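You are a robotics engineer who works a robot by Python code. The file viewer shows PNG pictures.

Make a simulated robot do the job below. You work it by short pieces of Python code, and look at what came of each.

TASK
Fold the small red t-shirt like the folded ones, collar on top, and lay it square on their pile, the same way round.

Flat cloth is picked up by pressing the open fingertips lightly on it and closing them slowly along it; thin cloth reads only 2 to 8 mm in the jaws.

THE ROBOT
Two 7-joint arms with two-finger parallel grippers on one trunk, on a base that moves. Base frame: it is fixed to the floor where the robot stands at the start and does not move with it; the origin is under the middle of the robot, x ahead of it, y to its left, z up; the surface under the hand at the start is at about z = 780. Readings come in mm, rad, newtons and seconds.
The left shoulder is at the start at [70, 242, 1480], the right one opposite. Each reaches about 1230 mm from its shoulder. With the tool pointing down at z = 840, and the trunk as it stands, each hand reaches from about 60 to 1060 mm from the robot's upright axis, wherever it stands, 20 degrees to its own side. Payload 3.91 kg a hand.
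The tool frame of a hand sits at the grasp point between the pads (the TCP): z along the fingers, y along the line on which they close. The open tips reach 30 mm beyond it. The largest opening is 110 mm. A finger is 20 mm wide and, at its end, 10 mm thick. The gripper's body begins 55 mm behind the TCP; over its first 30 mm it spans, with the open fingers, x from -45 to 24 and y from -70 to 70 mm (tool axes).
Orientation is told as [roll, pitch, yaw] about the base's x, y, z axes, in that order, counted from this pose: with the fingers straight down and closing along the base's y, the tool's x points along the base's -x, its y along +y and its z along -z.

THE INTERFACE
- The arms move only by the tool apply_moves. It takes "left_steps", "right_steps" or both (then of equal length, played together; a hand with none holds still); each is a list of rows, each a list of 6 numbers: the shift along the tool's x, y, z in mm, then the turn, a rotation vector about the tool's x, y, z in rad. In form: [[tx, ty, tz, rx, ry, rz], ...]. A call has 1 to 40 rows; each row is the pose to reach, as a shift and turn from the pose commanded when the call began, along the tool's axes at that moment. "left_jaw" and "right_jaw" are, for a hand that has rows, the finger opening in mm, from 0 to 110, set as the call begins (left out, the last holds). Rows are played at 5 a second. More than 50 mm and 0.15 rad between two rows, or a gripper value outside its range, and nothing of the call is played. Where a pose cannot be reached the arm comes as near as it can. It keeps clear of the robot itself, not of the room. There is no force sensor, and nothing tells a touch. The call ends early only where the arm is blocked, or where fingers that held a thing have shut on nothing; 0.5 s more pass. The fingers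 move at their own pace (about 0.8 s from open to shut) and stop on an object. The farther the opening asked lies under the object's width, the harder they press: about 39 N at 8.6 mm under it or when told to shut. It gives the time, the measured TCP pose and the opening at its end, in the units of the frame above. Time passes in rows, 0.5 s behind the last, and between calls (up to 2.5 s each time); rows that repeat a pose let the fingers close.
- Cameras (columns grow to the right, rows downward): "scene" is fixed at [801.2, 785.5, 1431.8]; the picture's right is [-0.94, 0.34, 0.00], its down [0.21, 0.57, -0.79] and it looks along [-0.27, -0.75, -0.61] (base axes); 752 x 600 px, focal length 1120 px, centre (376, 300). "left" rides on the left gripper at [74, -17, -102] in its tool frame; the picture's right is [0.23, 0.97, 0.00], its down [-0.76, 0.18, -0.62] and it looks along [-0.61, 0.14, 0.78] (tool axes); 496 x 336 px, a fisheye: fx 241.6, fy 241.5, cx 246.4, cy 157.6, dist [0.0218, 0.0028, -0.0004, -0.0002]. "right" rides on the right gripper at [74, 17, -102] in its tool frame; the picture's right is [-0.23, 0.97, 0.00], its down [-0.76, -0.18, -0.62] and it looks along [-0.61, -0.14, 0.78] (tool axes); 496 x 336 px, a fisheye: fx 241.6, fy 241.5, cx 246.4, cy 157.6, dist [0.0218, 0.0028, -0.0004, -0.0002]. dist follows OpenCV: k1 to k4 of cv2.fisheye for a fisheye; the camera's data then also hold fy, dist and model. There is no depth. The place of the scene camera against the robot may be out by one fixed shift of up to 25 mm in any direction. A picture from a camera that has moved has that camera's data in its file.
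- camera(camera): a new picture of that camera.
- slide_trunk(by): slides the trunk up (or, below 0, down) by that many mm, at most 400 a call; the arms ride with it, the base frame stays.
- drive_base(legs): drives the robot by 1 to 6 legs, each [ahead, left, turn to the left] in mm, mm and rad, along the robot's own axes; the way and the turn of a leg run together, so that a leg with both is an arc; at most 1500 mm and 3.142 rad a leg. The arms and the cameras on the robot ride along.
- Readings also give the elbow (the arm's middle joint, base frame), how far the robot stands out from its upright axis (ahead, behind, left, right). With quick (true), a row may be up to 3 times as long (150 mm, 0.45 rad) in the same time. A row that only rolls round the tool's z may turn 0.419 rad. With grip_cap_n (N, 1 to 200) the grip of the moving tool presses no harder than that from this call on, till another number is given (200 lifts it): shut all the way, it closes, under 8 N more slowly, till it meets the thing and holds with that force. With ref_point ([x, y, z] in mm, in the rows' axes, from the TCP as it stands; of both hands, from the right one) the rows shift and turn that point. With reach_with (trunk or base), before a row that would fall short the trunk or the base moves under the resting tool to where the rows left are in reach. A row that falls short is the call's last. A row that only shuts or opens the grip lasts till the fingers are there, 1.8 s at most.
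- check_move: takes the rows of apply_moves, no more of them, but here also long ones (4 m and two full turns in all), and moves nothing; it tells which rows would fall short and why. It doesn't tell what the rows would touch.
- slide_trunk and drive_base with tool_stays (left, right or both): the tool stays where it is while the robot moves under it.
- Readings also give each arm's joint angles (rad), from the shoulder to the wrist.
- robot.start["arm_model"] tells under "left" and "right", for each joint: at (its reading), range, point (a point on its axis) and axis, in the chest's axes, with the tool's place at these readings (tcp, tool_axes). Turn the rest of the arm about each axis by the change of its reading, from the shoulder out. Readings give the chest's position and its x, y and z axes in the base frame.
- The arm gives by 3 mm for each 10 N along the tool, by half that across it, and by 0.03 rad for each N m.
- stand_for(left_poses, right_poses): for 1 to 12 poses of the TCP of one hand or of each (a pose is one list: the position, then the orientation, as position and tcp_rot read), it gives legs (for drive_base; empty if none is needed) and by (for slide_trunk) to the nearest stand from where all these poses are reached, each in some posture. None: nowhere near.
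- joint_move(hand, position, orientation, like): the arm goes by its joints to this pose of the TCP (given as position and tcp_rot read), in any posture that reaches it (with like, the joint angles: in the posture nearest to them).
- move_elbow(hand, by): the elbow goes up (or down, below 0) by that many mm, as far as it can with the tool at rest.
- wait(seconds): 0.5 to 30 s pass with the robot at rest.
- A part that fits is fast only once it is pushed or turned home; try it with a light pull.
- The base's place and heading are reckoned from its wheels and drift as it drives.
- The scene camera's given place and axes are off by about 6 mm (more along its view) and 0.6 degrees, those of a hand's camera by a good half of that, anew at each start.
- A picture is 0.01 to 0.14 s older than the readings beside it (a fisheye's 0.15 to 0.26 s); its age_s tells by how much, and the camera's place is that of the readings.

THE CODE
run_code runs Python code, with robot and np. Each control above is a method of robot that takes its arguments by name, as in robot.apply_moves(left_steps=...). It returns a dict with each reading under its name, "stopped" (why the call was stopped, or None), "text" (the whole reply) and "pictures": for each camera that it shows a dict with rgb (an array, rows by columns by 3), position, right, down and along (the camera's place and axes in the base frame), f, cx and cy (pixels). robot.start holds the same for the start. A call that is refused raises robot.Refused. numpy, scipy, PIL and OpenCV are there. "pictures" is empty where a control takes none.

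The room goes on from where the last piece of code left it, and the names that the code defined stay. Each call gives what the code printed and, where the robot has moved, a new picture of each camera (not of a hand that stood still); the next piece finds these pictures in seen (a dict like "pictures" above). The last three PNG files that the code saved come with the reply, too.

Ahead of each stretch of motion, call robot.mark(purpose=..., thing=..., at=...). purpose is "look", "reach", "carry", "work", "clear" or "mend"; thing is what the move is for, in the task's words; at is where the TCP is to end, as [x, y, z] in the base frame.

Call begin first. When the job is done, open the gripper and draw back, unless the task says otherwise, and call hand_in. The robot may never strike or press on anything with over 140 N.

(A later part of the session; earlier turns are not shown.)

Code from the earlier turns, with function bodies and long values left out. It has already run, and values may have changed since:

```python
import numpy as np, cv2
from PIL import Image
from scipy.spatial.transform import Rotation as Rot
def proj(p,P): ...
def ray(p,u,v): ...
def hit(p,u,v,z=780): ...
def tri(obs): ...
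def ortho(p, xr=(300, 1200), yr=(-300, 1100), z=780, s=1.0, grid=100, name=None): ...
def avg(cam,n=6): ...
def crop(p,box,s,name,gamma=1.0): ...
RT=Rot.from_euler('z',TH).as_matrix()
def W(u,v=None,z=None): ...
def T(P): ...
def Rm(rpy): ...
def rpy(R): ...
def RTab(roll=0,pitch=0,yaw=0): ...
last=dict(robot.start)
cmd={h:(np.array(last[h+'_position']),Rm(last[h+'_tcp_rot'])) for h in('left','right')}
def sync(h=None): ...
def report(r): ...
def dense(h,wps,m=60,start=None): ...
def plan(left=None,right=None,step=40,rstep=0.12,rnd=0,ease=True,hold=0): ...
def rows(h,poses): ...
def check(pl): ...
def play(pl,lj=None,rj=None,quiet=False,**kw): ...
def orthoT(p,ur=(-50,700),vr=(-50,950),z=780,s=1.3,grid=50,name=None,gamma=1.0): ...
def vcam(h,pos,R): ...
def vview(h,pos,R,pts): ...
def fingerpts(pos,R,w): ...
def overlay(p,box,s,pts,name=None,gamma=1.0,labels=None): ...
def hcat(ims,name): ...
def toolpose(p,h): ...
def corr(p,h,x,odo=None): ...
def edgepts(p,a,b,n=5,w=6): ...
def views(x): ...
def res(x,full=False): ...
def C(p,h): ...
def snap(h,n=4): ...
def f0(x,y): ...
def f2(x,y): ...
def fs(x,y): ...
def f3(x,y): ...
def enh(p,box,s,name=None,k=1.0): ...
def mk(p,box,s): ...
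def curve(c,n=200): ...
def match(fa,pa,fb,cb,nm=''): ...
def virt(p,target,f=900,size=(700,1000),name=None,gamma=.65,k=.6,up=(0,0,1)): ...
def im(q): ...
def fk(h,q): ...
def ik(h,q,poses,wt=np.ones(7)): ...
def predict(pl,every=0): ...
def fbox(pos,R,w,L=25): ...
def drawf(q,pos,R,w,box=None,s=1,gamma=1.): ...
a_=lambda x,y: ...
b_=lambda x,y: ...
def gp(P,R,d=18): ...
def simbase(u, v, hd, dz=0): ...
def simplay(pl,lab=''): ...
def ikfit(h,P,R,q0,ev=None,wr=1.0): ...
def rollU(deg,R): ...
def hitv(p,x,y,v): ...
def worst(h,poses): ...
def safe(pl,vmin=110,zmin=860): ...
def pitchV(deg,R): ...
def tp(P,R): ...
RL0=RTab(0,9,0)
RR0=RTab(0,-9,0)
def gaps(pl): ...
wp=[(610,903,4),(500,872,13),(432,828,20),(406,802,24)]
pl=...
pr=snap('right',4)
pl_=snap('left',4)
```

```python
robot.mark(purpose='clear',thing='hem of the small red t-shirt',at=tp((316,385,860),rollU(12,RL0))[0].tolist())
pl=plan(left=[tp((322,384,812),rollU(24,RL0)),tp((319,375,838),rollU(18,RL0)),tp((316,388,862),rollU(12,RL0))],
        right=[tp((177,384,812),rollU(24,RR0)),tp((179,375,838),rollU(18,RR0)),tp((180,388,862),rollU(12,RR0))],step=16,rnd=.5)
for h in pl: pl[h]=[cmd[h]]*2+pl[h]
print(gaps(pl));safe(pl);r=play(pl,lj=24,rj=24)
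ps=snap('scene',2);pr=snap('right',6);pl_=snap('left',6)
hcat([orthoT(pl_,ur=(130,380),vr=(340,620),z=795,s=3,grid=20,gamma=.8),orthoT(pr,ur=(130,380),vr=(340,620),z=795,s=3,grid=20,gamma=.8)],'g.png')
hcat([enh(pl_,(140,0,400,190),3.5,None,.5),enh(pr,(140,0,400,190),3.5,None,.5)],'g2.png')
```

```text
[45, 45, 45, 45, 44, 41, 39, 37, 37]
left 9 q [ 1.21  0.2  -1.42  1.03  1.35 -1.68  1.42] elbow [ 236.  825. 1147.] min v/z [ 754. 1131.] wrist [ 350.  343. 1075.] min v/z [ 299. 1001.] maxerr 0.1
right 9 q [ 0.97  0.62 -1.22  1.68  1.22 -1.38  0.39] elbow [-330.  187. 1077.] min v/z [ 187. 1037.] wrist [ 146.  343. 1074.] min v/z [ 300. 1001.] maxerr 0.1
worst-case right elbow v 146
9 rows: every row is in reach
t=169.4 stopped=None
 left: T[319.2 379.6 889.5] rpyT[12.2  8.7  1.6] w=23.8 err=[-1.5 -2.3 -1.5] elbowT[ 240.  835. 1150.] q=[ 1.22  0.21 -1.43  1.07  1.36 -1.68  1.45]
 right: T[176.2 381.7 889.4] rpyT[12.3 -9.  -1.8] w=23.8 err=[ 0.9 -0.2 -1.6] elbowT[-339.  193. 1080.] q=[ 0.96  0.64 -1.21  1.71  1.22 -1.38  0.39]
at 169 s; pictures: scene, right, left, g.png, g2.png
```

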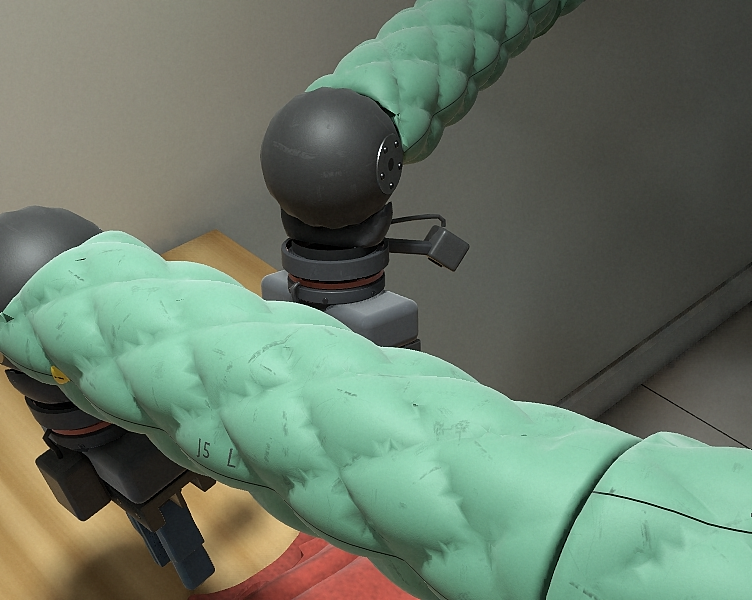

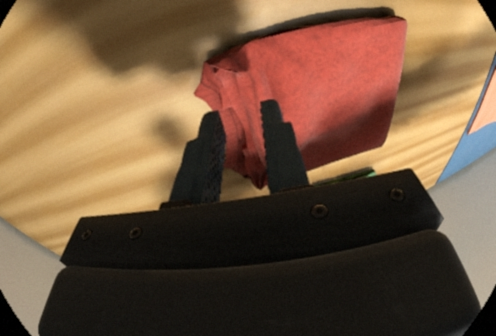

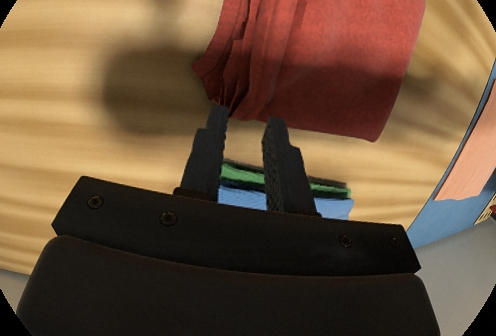

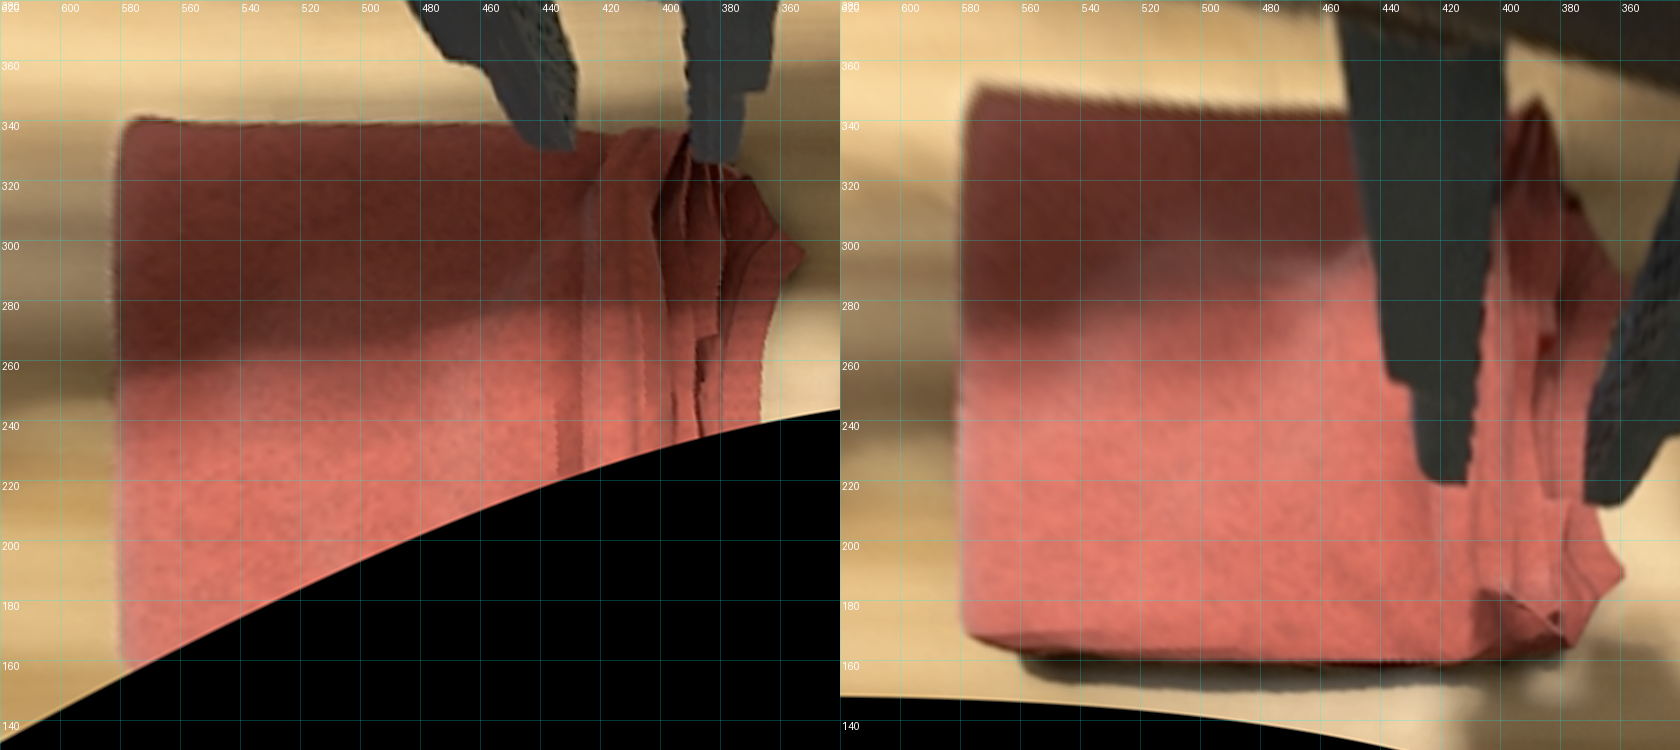

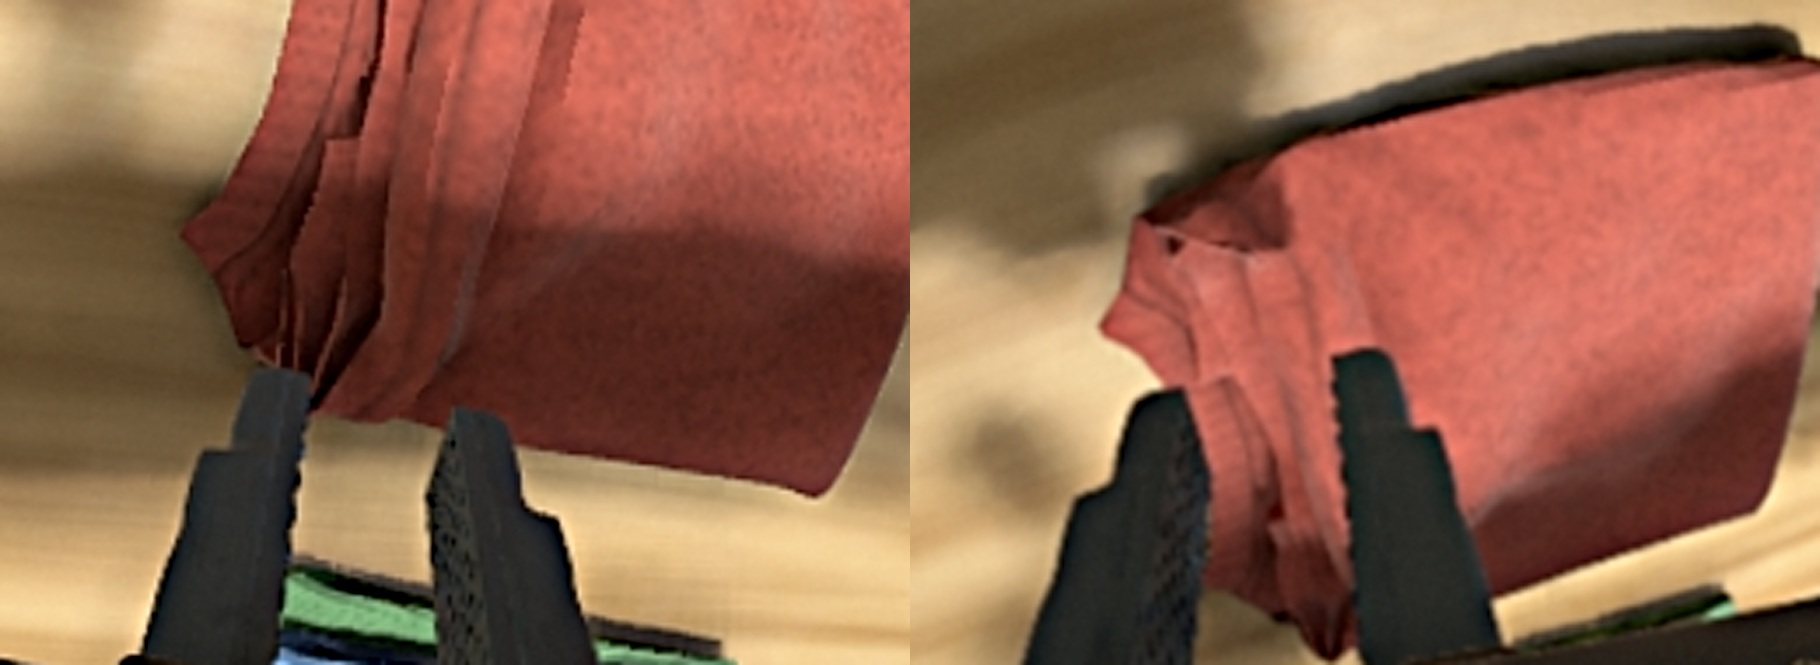

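```python
RLp=rollU(-13,RL0);RRp=rollU(-13,RR0)
robot.mark(purpose='reach',thing='fold of the small red t-shirt',at=tp((320,561,835),RLp)[0].tolist())
pl=plan(left=[tp((319,520,868),rollU(-8,RL0)),tp((320,561,835),RLp)],right=[tp((179,520,868),rollU(-8,RR0)),tp((179,561,835),RRp)],step=30,rnd=.6)
print(gaps(pl));safe(pl);r=play(pl,lj=48,rj=48)
pr=snap('right',6);pl_=snap('left',6)
hcat([orthoT(pl_,ur=(240,370),vr=(490,630),z=792,s=5,grid=10,gamma=.8),orthoT(pr,ur=(130,260),vr=(490,630),z=792,s=5,grid=10,gamma=.8)],'g.png')
print(T(pl_['position']),T(pr['position']))
```

```text
[37, 38, 38, 39, 40, 41, 41, 41]
left 8 q [ 1.01  0.69 -1.29  1.61  1.33 -1.28  1.41] elbow [ 266. 1099. 1105.] min v/z [ 848. 1105.] wrist [ 354.  610. 1047.] min v/z [ 363. 1047.] maxerr 0.1
right 8 q [ 1.01  0.37 -1.47  1.82  0.77 -1.65  0.8 ] elbow [-216.  263. 1053.] min v/z [ 191. 1053.] wrist [ 145.  610. 1047.] min v/z [ 363. 1047.] maxerr 0.0
worst-case right elbow v 150
8 rows: every row is in reach
t=172.0 stopped=None
 left: T[325.2 567.5 862.6] rpyT[-13.2   9.1  -2.2] w=47.8 err=[ 0.5 -0.1 -1.3] elbowT[ 268. 1106. 1106.] q=[ 1.02  0.69 -1.3   1.62  1.33 -1.29  1.43]
 right: T[176.3 567.1 861.7] rpyT[-13.4  -8.9   2.2] w=47.8 err=[ 2.  -0.6 -2.2] elbowT[-222.  265. 1059.] q=[ 1.01  0.39 -1.47  1.84  0.76 -1.65  0.8 ]
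[267.881 576.051 972.395] [ 92.034 604.514 940.681]
at 172 s; pictures: scene, right, left, g.png
```

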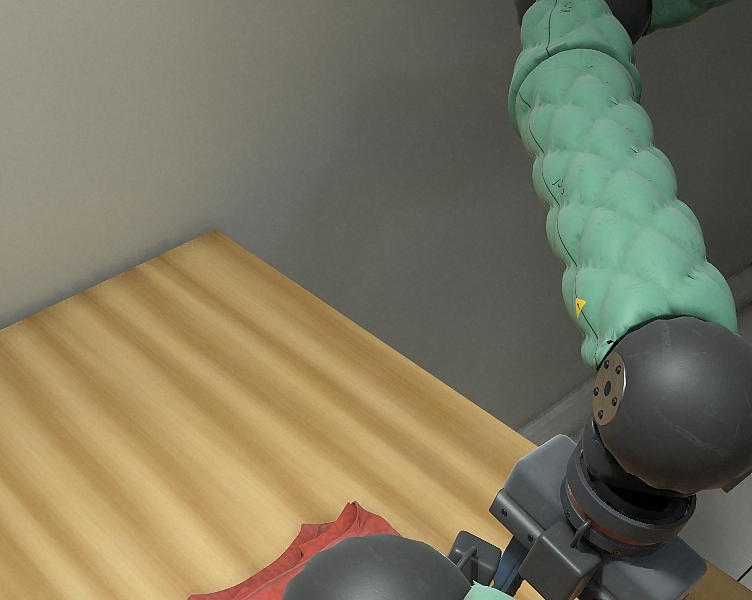

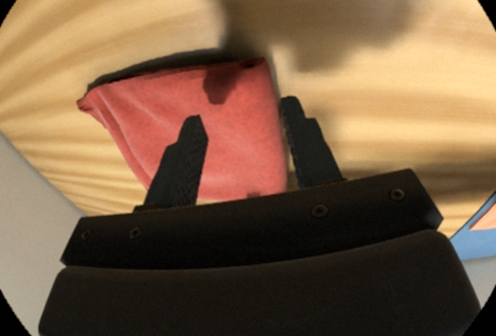

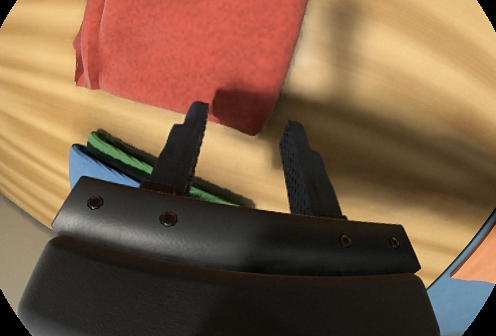

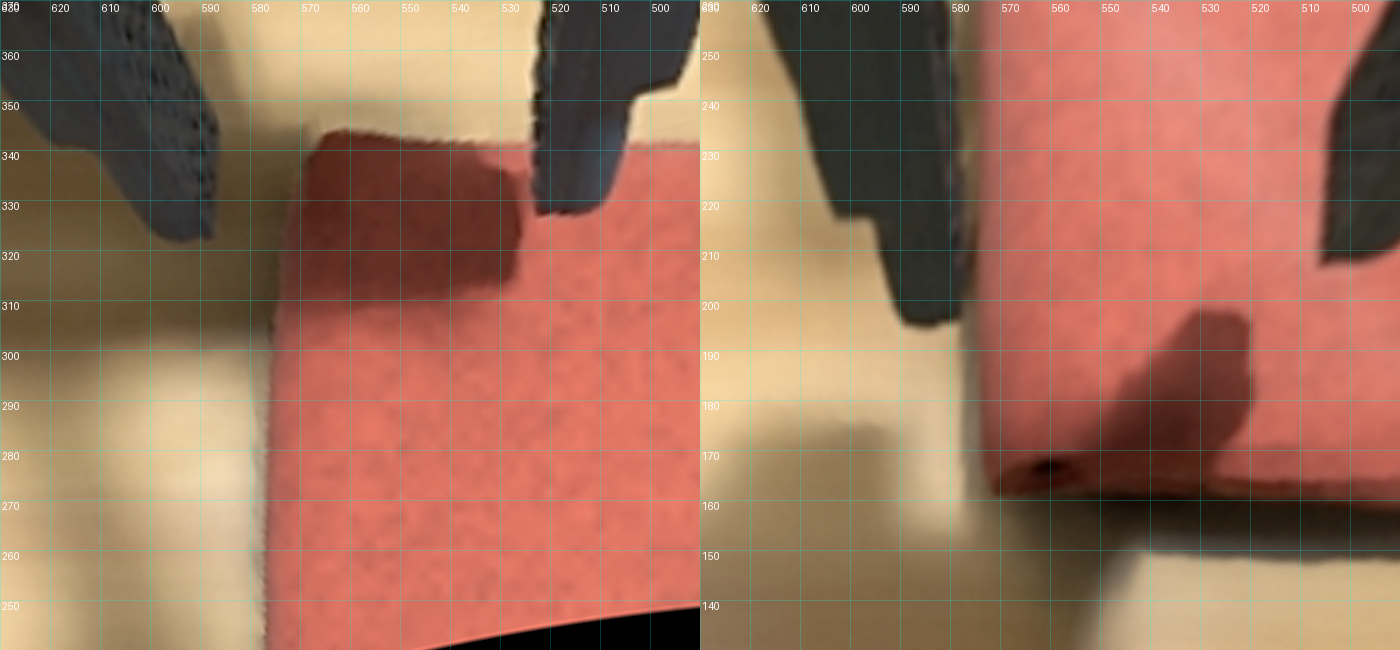

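```python
ps=snap('scene');pl_=snap('left');pr_=snap('right')
Image.fromarray(ps['rgb']).save('s.png')
hcat([Image.fromarray(pl_['rgb']).resize((992,672),Image.BICUBIC),Image.fromarray(pr_['rgb']).resize((992,672),Image.BICUBIC)],'h.png')
hcat([orthoT(pl_,(100,680),(280,700),790,1.6,50,None,.7),orthoT(pr_,(100,680),(280,700),790,1.6,50,None,.7)],'o.png')
```

```text
at 172 s; pictures: s.png, h.png, o.png
```

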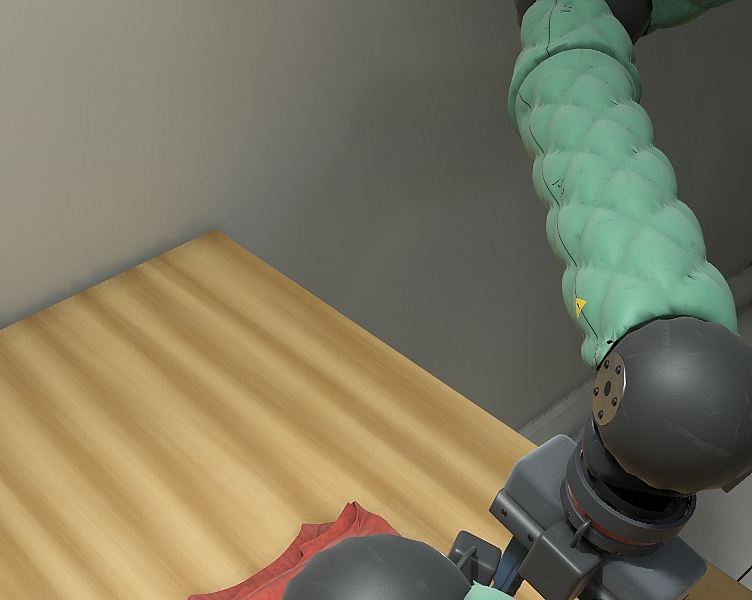

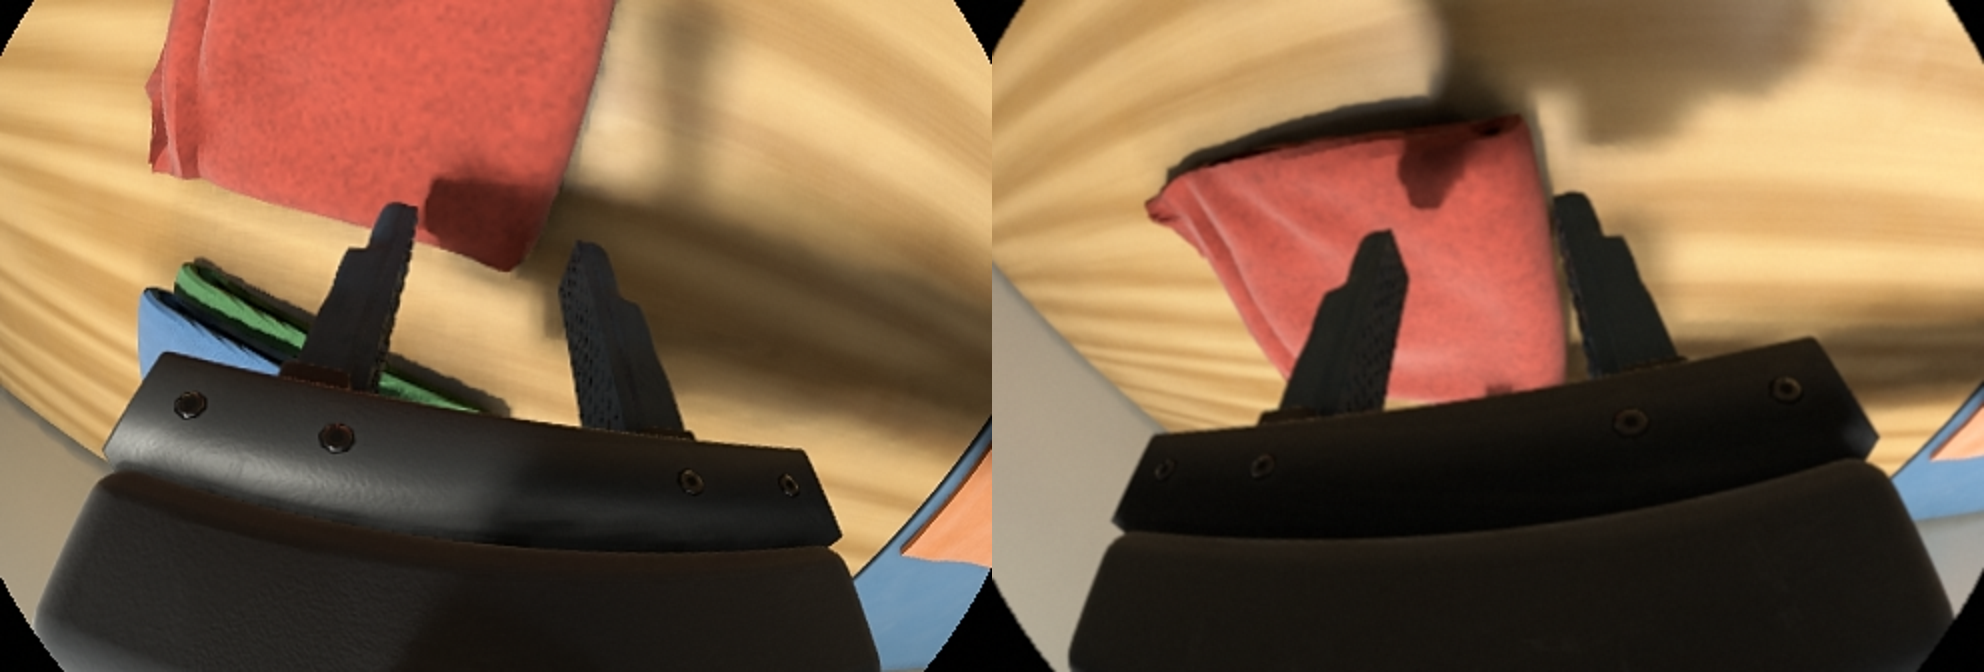

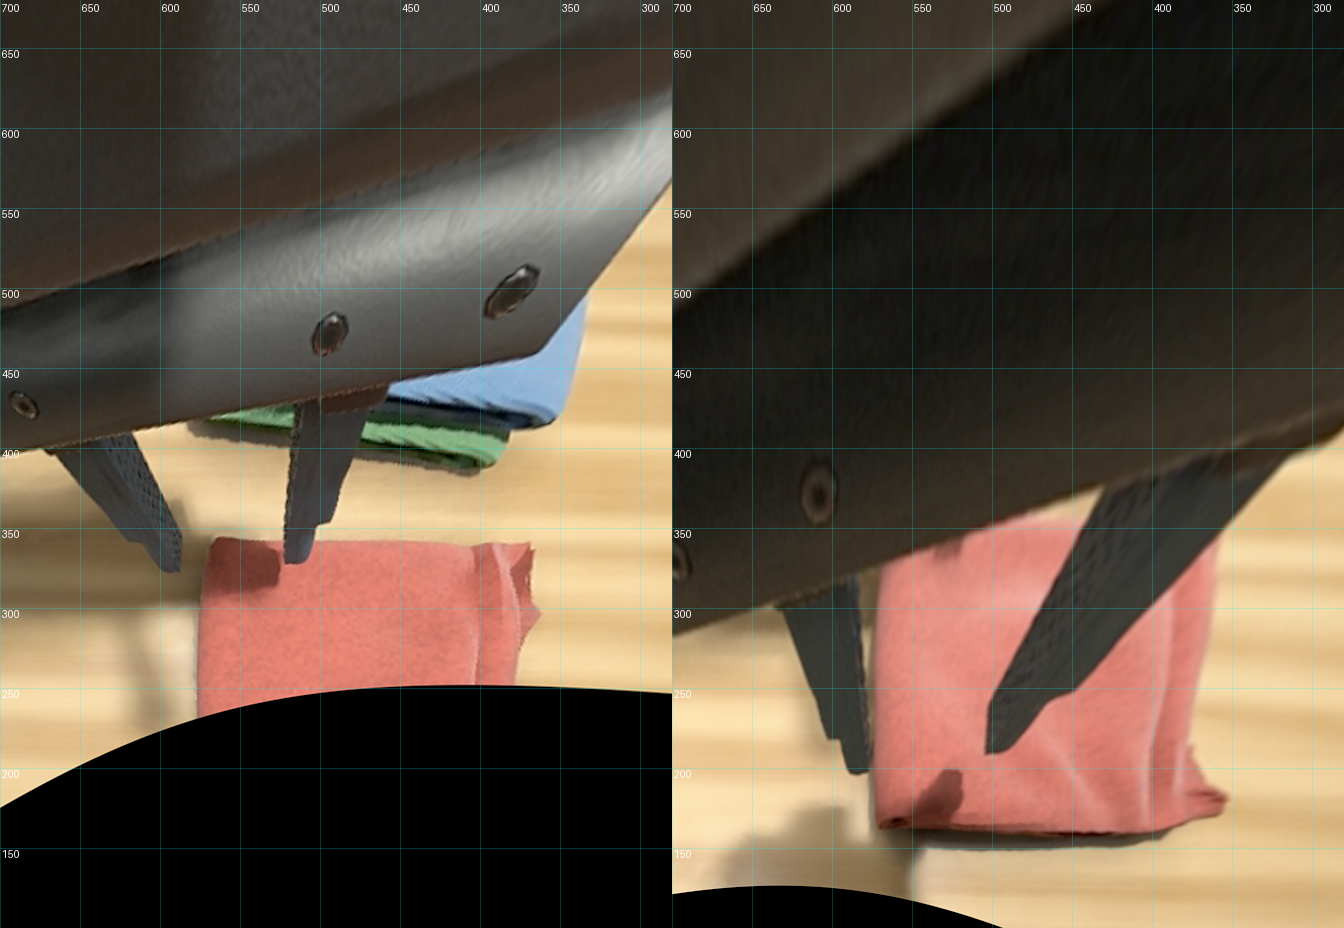

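```python
gl=tp((321,557,785.5),RLp);gr=tp((179,557,787),RRp)
pl=plan(left=[tp((321,559,808),RLp),gl],right=[tp((179,559,809),RRp),gr],step=14,hold=1)
safe(pl);print(gaps(pl))
robot.mark(purpose='reach',thing='small red t-shirt (folded end)',at=[float(x) for x in gl[0]])
r=play(pl)
pl_=snap('left');pr_=snap('right')
hcat([Image.fromarray(pl_['rgb']).resize((992,672),Image.BICUBIC),Image.fromarray(pr_['rgb']).resize((992,672),Image.BICUBIC)],'h.png')
```

```text
left 6 q [ 0.98  0.66 -1.32  1.54  1.31 -1.23  1.38] elbow [ 259. 1089. 1084.] min v/z [1089. 1084.] wrist [355. 606. 997.] min v/z [606. 997.] maxerr 0.1
right 6 q [ 0.97  0.37 -1.5   1.77  0.72 -1.58  0.78] elbow [-226.  271. 1038.] min v/z [ 265. 1038.] wrist [145. 606. 999.] min v/z [606. 999.] maxerr 0.1
worst-case right elbow v 240
6 rows: every row is in reach
[42, 42, 42, 42, 42, 42]
t=173.3 stopped=None
 left: T[326.  563.4 818.1] rpyT[-13.1   9.   -2.2] w=47.5 err=[ 0.3 -0.2  3.7] elbowT[ 259. 1095. 1087.] q=[ 0.98  0.66 -1.31  1.56  1.3  -1.24  1.39]
 right: T[176.1 563.1 817.9] rpyT[-13.4  -9.1   2.2] w=47.5 err=[ 1.8 -0.6  2. ] elbowT[-229.  271. 1044.] q=[ 0.98  0.38 -1.5   1.79  0.72 -1.58  0.79]
at 173 s; pictures: scene, right, left, h.png
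```

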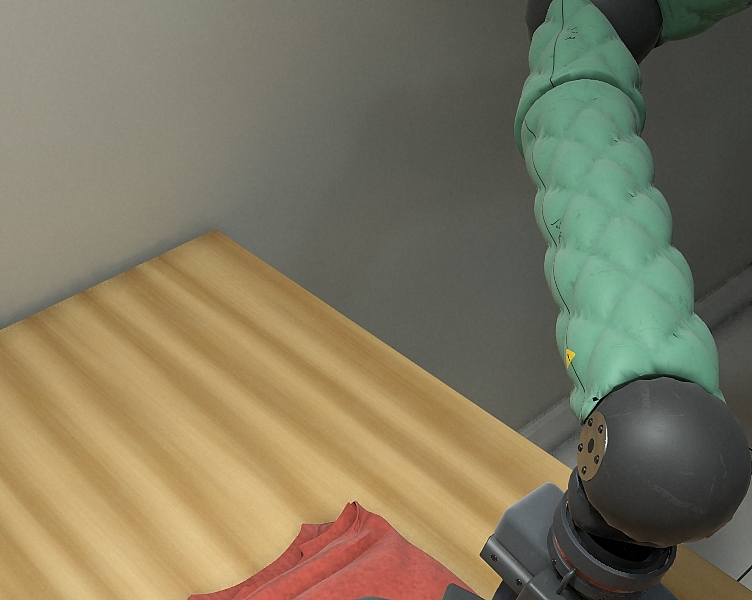

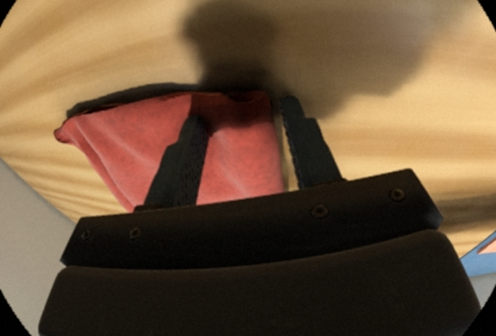

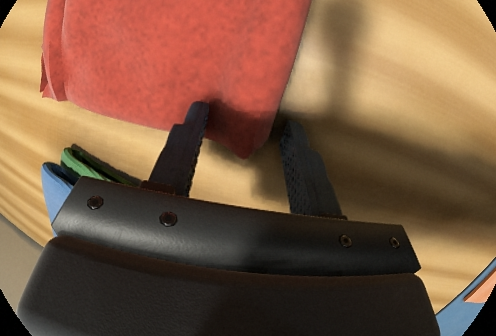

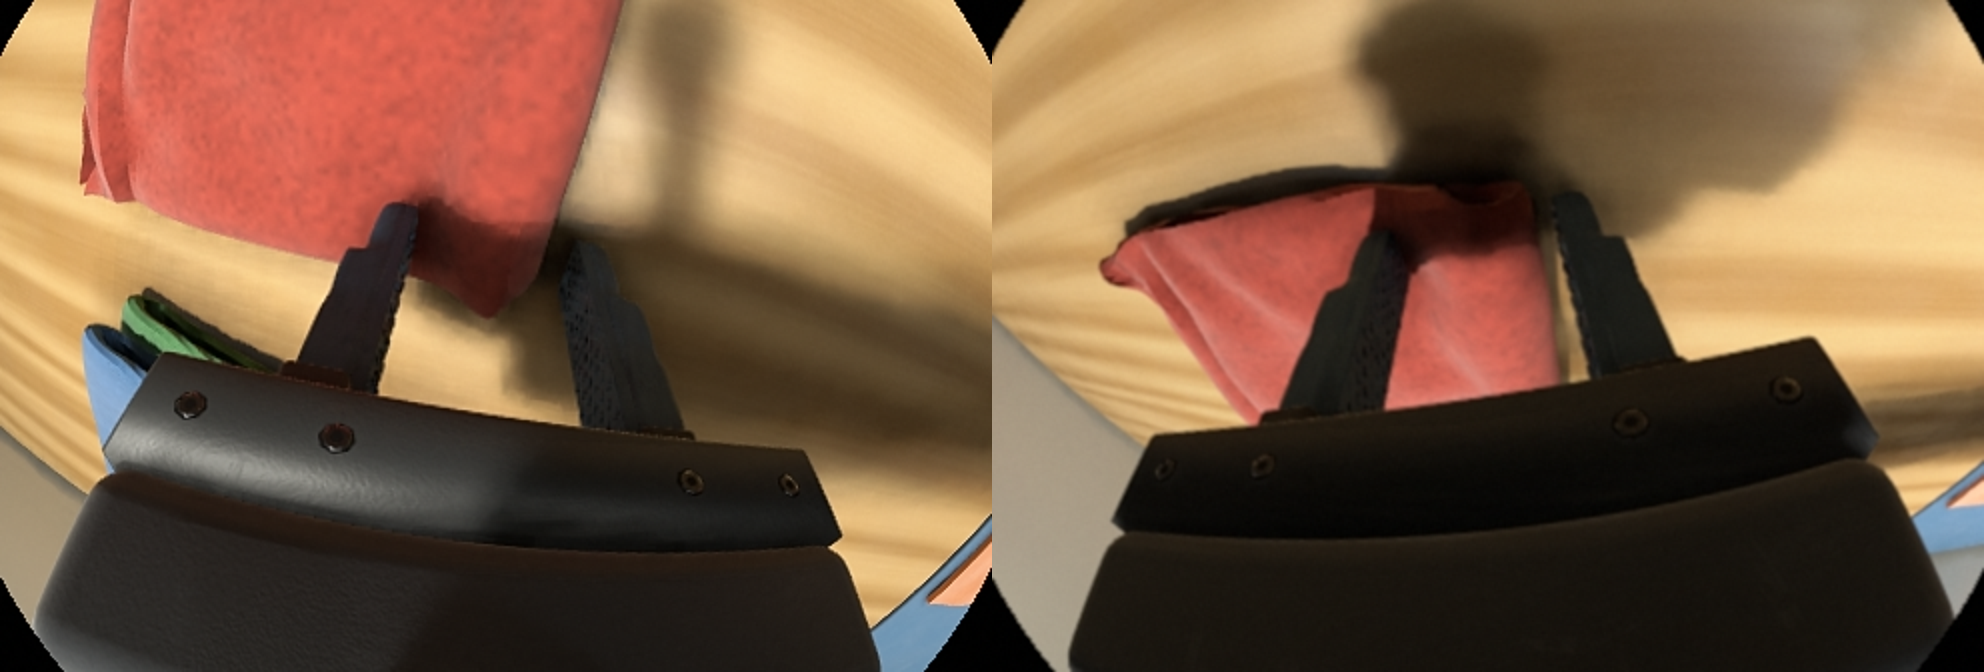

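```python
robot.mark(purpose='reach',thing='small red t-shirt (folded end)',at=[float(x) for x in gl[0]])
pl={'left':[cmd['left']]*5,'right':[cmd['right']]*5}
r=play(pl,lj=0,rj=0,grip_cap_n=28)
pl_=snap('left');pr_=snap('right')
hcat([Image.fromarray(pl_['rgb']).resize((992,672),Image.BICUBIC),Image.fromarray(pr_['rgb']).resize((992,672),Image.BICUBIC)],'h.png')
```

```text
t=176.3 stopped=None
 left: T[325.7 562.6 816.4] rpyT[-13.5   9.   -2.1] w=9.8 err=[ 0.  -1.1  2. ] elbowT[ 258. 1096. 1084.] q=[ 0.97  0.66 -1.31  1.56  1.3  -1.24  1.39]
 right: T[175.8 563.1 816.3] rpyT[-13.8  -9.1   2.2] w=7.5 err=[ 1.5 -0.6  0.4] elbowT[-229.  272. 1043.] q=[ 0.98  0.38 -1.5   1.79  0.71 -1.59  0.79]
at 176 s; pictures: scene, right, left, h.png
```

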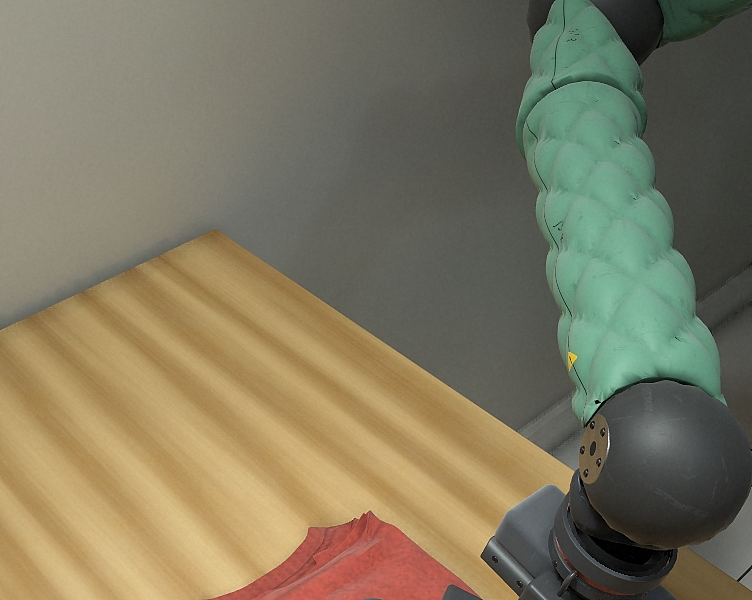

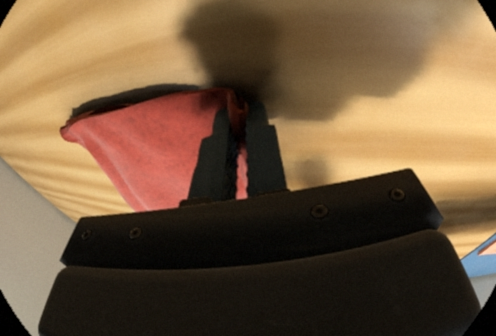

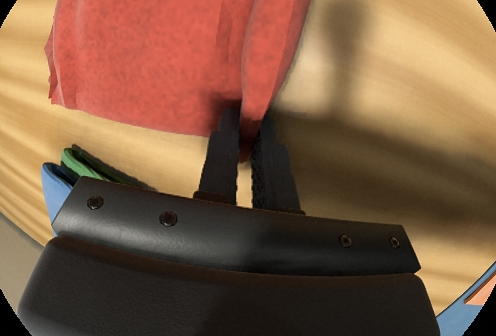

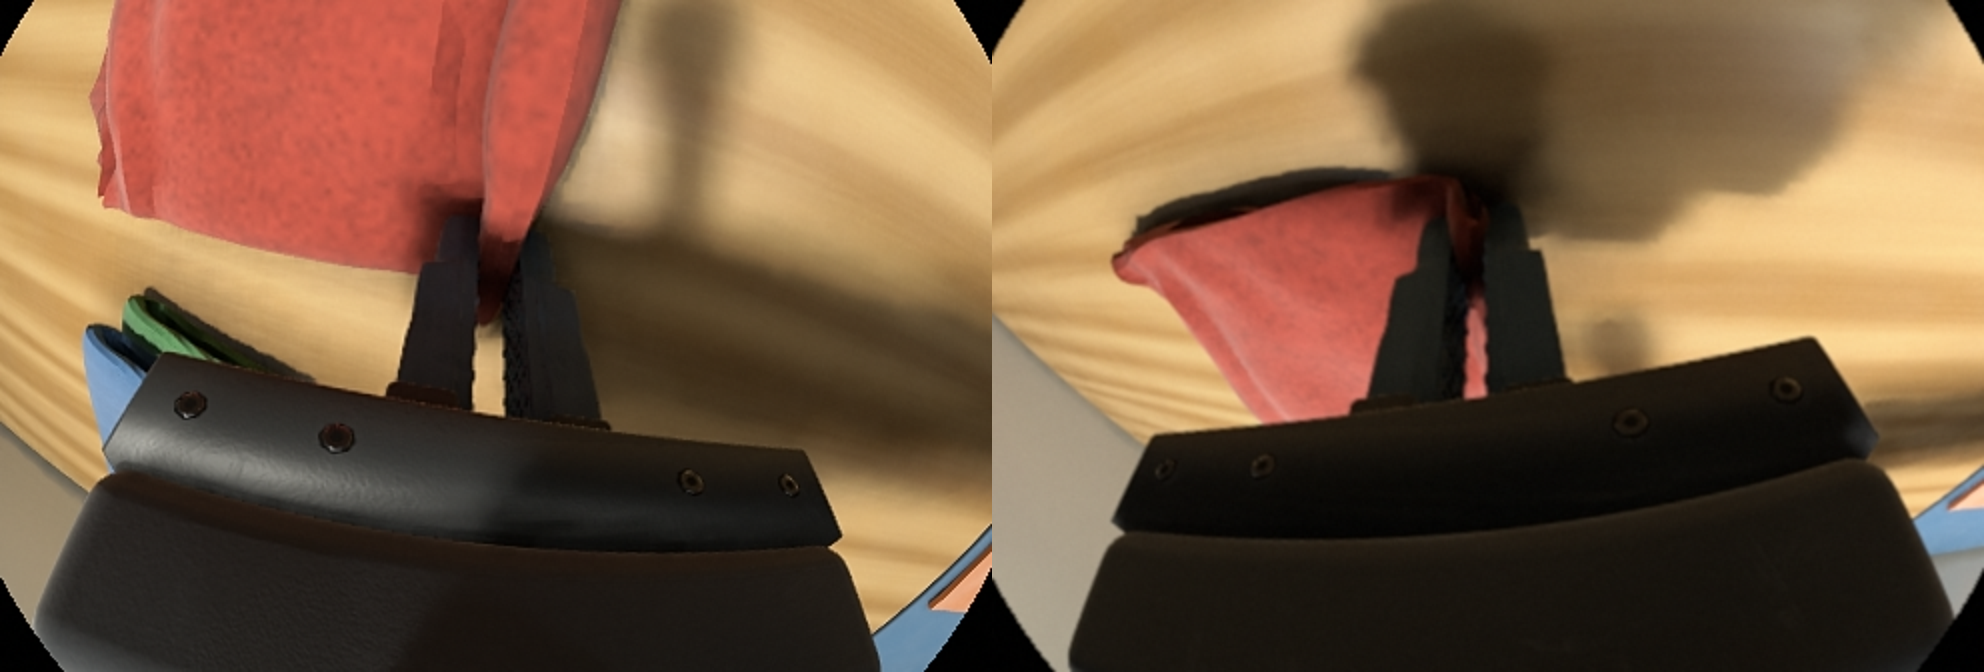

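```python
a=virt(pl_,(310,560,795),f=900,size=(800,900),up=tuple(RT@[1,0,0]))
b=virt(pr_,(185,560,795),f=900,size=(800,900),up=tuple(RT@[1,0,0]),gamma=.45)
hcat([Image.fromarray(a['rgb']),Image.fromarray(b['rgb'])],'z.png')
hcat([orthoT(pl_,(100,480),(300,650),790,2.2,50,None,.7),orthoT(pr_,(100,480),(300,650),790,2.2,50,None,.7)],'o.png')
ps=snap('scene');orthoT(ps,(100,420),(280,600),785,3,50,'os.png',.8)
print(T(pl_['position']),T(pr_['position']))
```

```text
[268.252 570.994 926.096] [ 91.466 600.827 894.7  ]
at 177 s; pictures: z.png, o.png, os.png
```

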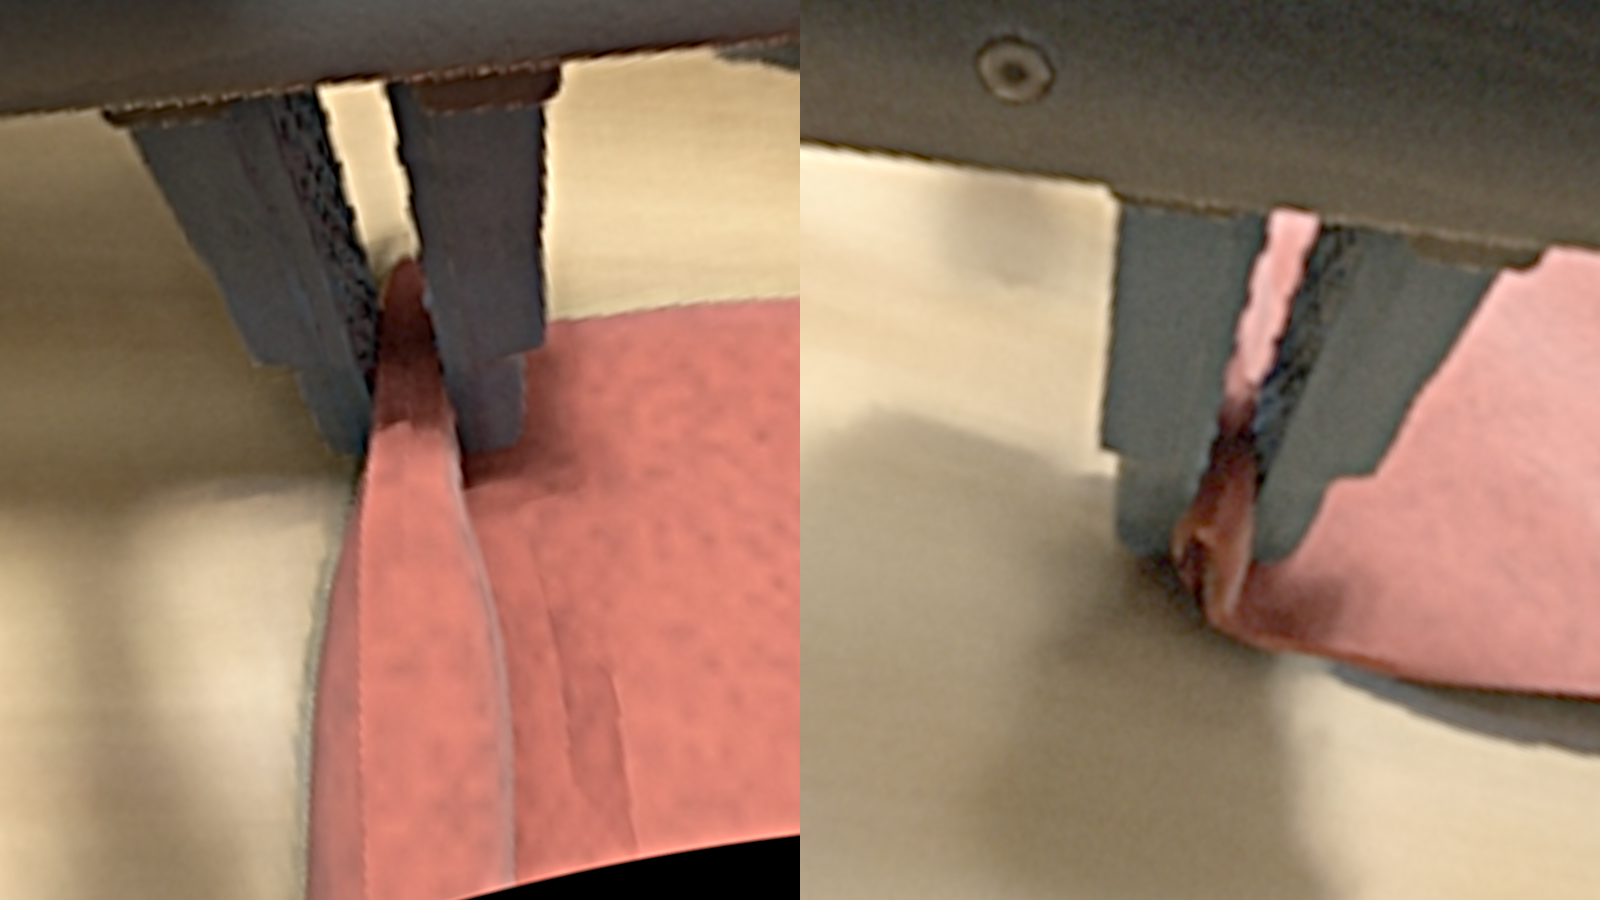

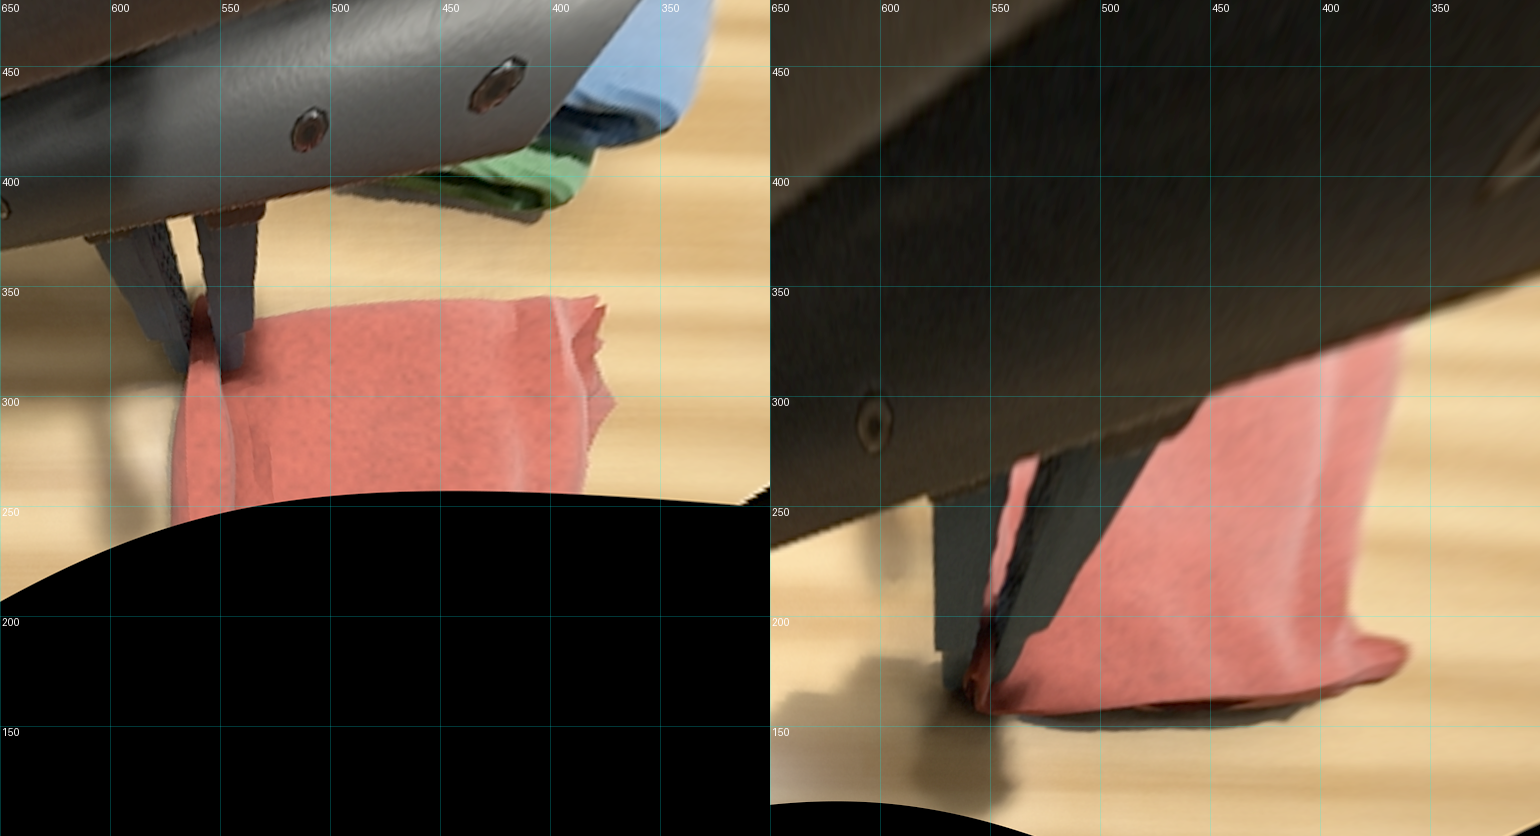

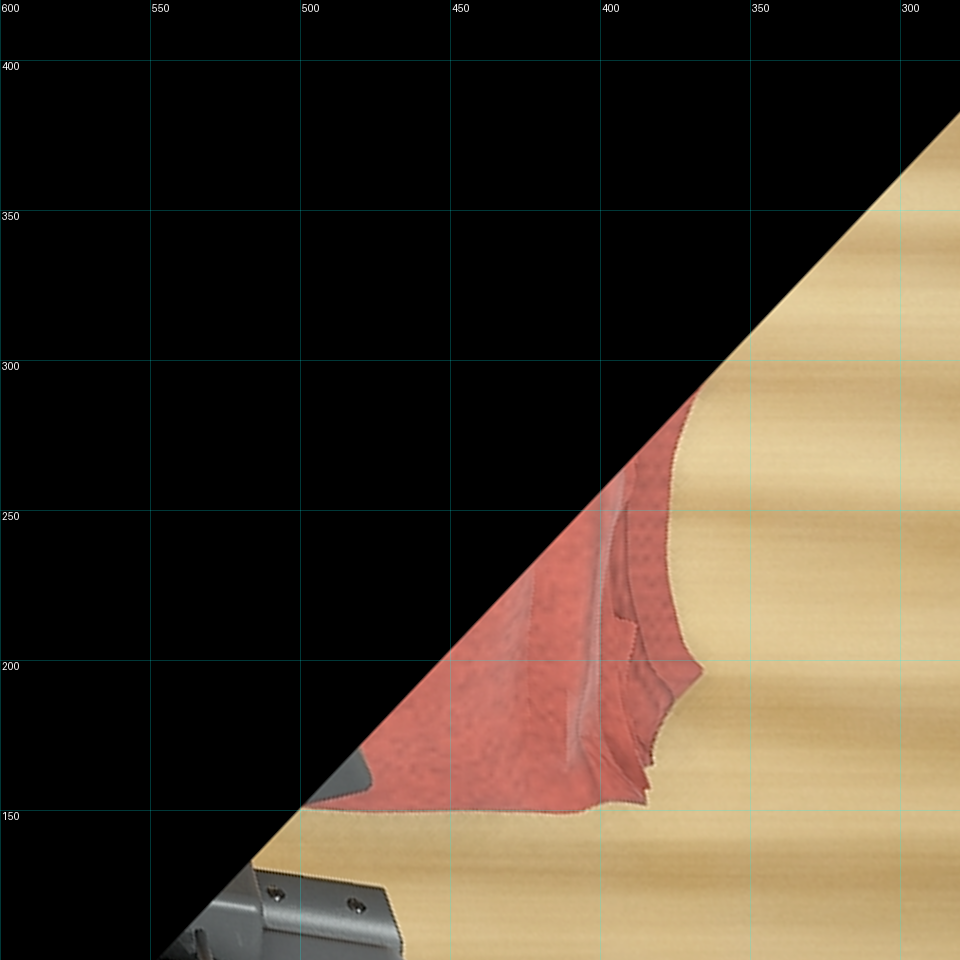

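```python
import copy
def yawZ(deg,R): return Rot.from_euler('z',deg,degrees=True).as_matrix()@R
PA=8.0
def layposes(C,s,z,roll,ang=PA,half=71,pl_=2,pr_=-18):
    # C: (u,v) of the pile's fold-edge midpoint; s: distance along pile axis toward collar
    a=np.array([np.sin(np.radians(ang)),np.cos(np.radians(ang))]);b=np.array([a[1],-a[0]])
    M=np.array(C)+s*a
    RL=yawZ(-ang,rollU(roll,RTab(0,pl_,0)));RR=yawZ(-ang,rollU(roll,RTab(0,pr_,0)))
    return tp((*(M+half*b),z),RL),tp((*(M-half*b),z),RR)
def trial(bu,bv,hd,rollf,dz=0):
    global last,cmd
    L0=copy.deepcopy(last);C0=copy.deepcopy(cmd)
    try:
        R1=rollU(0,RTab(0,5,0));R2=rollU(0,RTab(0,-14,0))
        pl=plan(left=[tp((321,550,880),rollU(-15,RL0)),tp((330,570,1020),R1)],right=[tp((179,550,881),rollU(-15,RR0)),tp((188,570,1021),R2)],step=30,rnd=.5)
        simplay(pl,'lift');print(min(gaps(pl)))
        simbase(bu,bv,hd,dz);print('after drive',[np.round(T(cmd[h][0])) for h in cmd])
        Cc=(485,362.5)
        ws=[layposes(Cc,240,1005,0),layposes(Cc,190,968,10),layposes(Cc,130,915,22),layposes(Cc,70,855,32*rollf/35),layposes(Cc,28,822,rollf),layposes(Cc,-5,850,rollf)]
        pl=plan(left=[w[0] for w in ws],right=[w[1] for w in ws],step=25)
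        print('worst',round(worst('right',pl['right'])),'gaps',min(gaps(pl)))
        o=ik('left',last['left_joint angles'],pl['left']);print('left wrist max u',max(x[2][0] for x in o),[round(x[3],1) for x in o][-8:])
        S=fk('left',last['left_joint angles'])[2][1];print('dist',[round(np.linalg.norm(P-190*R[:,2]-S)) for P,R in pl['left']][-8:])
        simplay(pl,'lay')
    finally:
        last.clear();last.update(L0);cmd.clear();cmd.update(C0)
trial(-385,790,-38,35)
print()
trial(-385,760,-38,35)
```

```text
lift left 9 q [ 1.25  0.67 -1.29  1.67  1.42 -1.67  1.56] elbow [ 301. 1067. 1199.] min v/z [1067. 1088.] wrist [ 349.  570. 1239.] min v/z [ 570. 1012.] maxerr 0.2
right 9 q [ 1.1   0.42 -1.23  1.96  1.03 -1.68  0.8 ] elbow [-215.  235. 1109.] min v/z [ 235. 1045.] wrist [ 135.  570. 1234.] min v/z [ 570. 1013.] maxerr 0.2
42
after drive [array([ 339.,  418., 1050.]), array([ 187.,  429., 1050.])]
worst 89 gaps 43
left wrist max u 593.5387844281406 [np.float64(0.0), np.float64(0.0), np.float64(0.0), np.float64(0.0), np.float64(0.1), np.float64(11.9), np.float64(16.6), np.float64(19.2)]
dist [969, 986, 1004, 1022, 1039, 1053, 1059, 1062]
lay left 28 q [ 1.3   0.04 -1.71  0.31  1.24 -1.71  0.84] elbow [ 219.  602. 1182.] min v/z [ 602. 1166.] wrist [ 529.  237. 1037.] min v/z [ 237. 1011.] maxerr 19.2
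right 28 q [ 0.92  0.17 -1.    1.14  1.33 -1.18  0.25] elbow [-170.  237. 1016.] min v/z [ 130. 1006.] wrist [ 330.  258. 1021.] min v/z [258. 998.] maxerr 0.1

lift left 9 q [ 1.25  0.67 -1.29  1.67  1.42 -1.67  1.56] elbow [ 301. 1067. 1199.] min v/z [1067. 1088.] wrist [ 349.  570. 1239.] min v/z [ 570. 1012.] maxerr 0.2
right 9 q [ 1.1   0.42 -1.23  1.96  1.03 -1.68  0.8 ] elbow [-215.  235. 1109.] min v/z [ 235. 1045.] wrist [ 135.  570. 1234.] min v/z [ 570. 1013.] maxerr 0.2
42
after drive [array([ 339.,  388., 1050.]), array([ 187.,  399., 1050.])]
worst 60 gaps 43
left wrist max u 595.2422410742159 [np.float64(0.0), np.float64(0.0), np.float64(0.0), np.float64(0.0), np.float64(0.2), np.float64(0.0), np.float64(0.1), np.float64(0.1)]
dist [948, 966, 984, 1002, 1019, 1034, 1039, 1042]
lay left 28 q [ 1.28  0.02 -1.59  0.23  1.11 -1.73  0.78] elbow [ 211.  566. 1174.] min v/z [ 566. 1161.] wrist [ 545.  222. 1030.] min v/z [ 222. 1006.] maxerr 0.2
right 28 q [ 0.91  0.16 -1.02  1.18  1.3  -1.17  0.3 ] elbow [-169.  214. 1011.] min v/z [ 101. 1000.] wrist [ 330.  258. 1021.] min v/z [258. 997.] maxerr 0.1
at 177 s; pictures: none, as the robot has not moved
```

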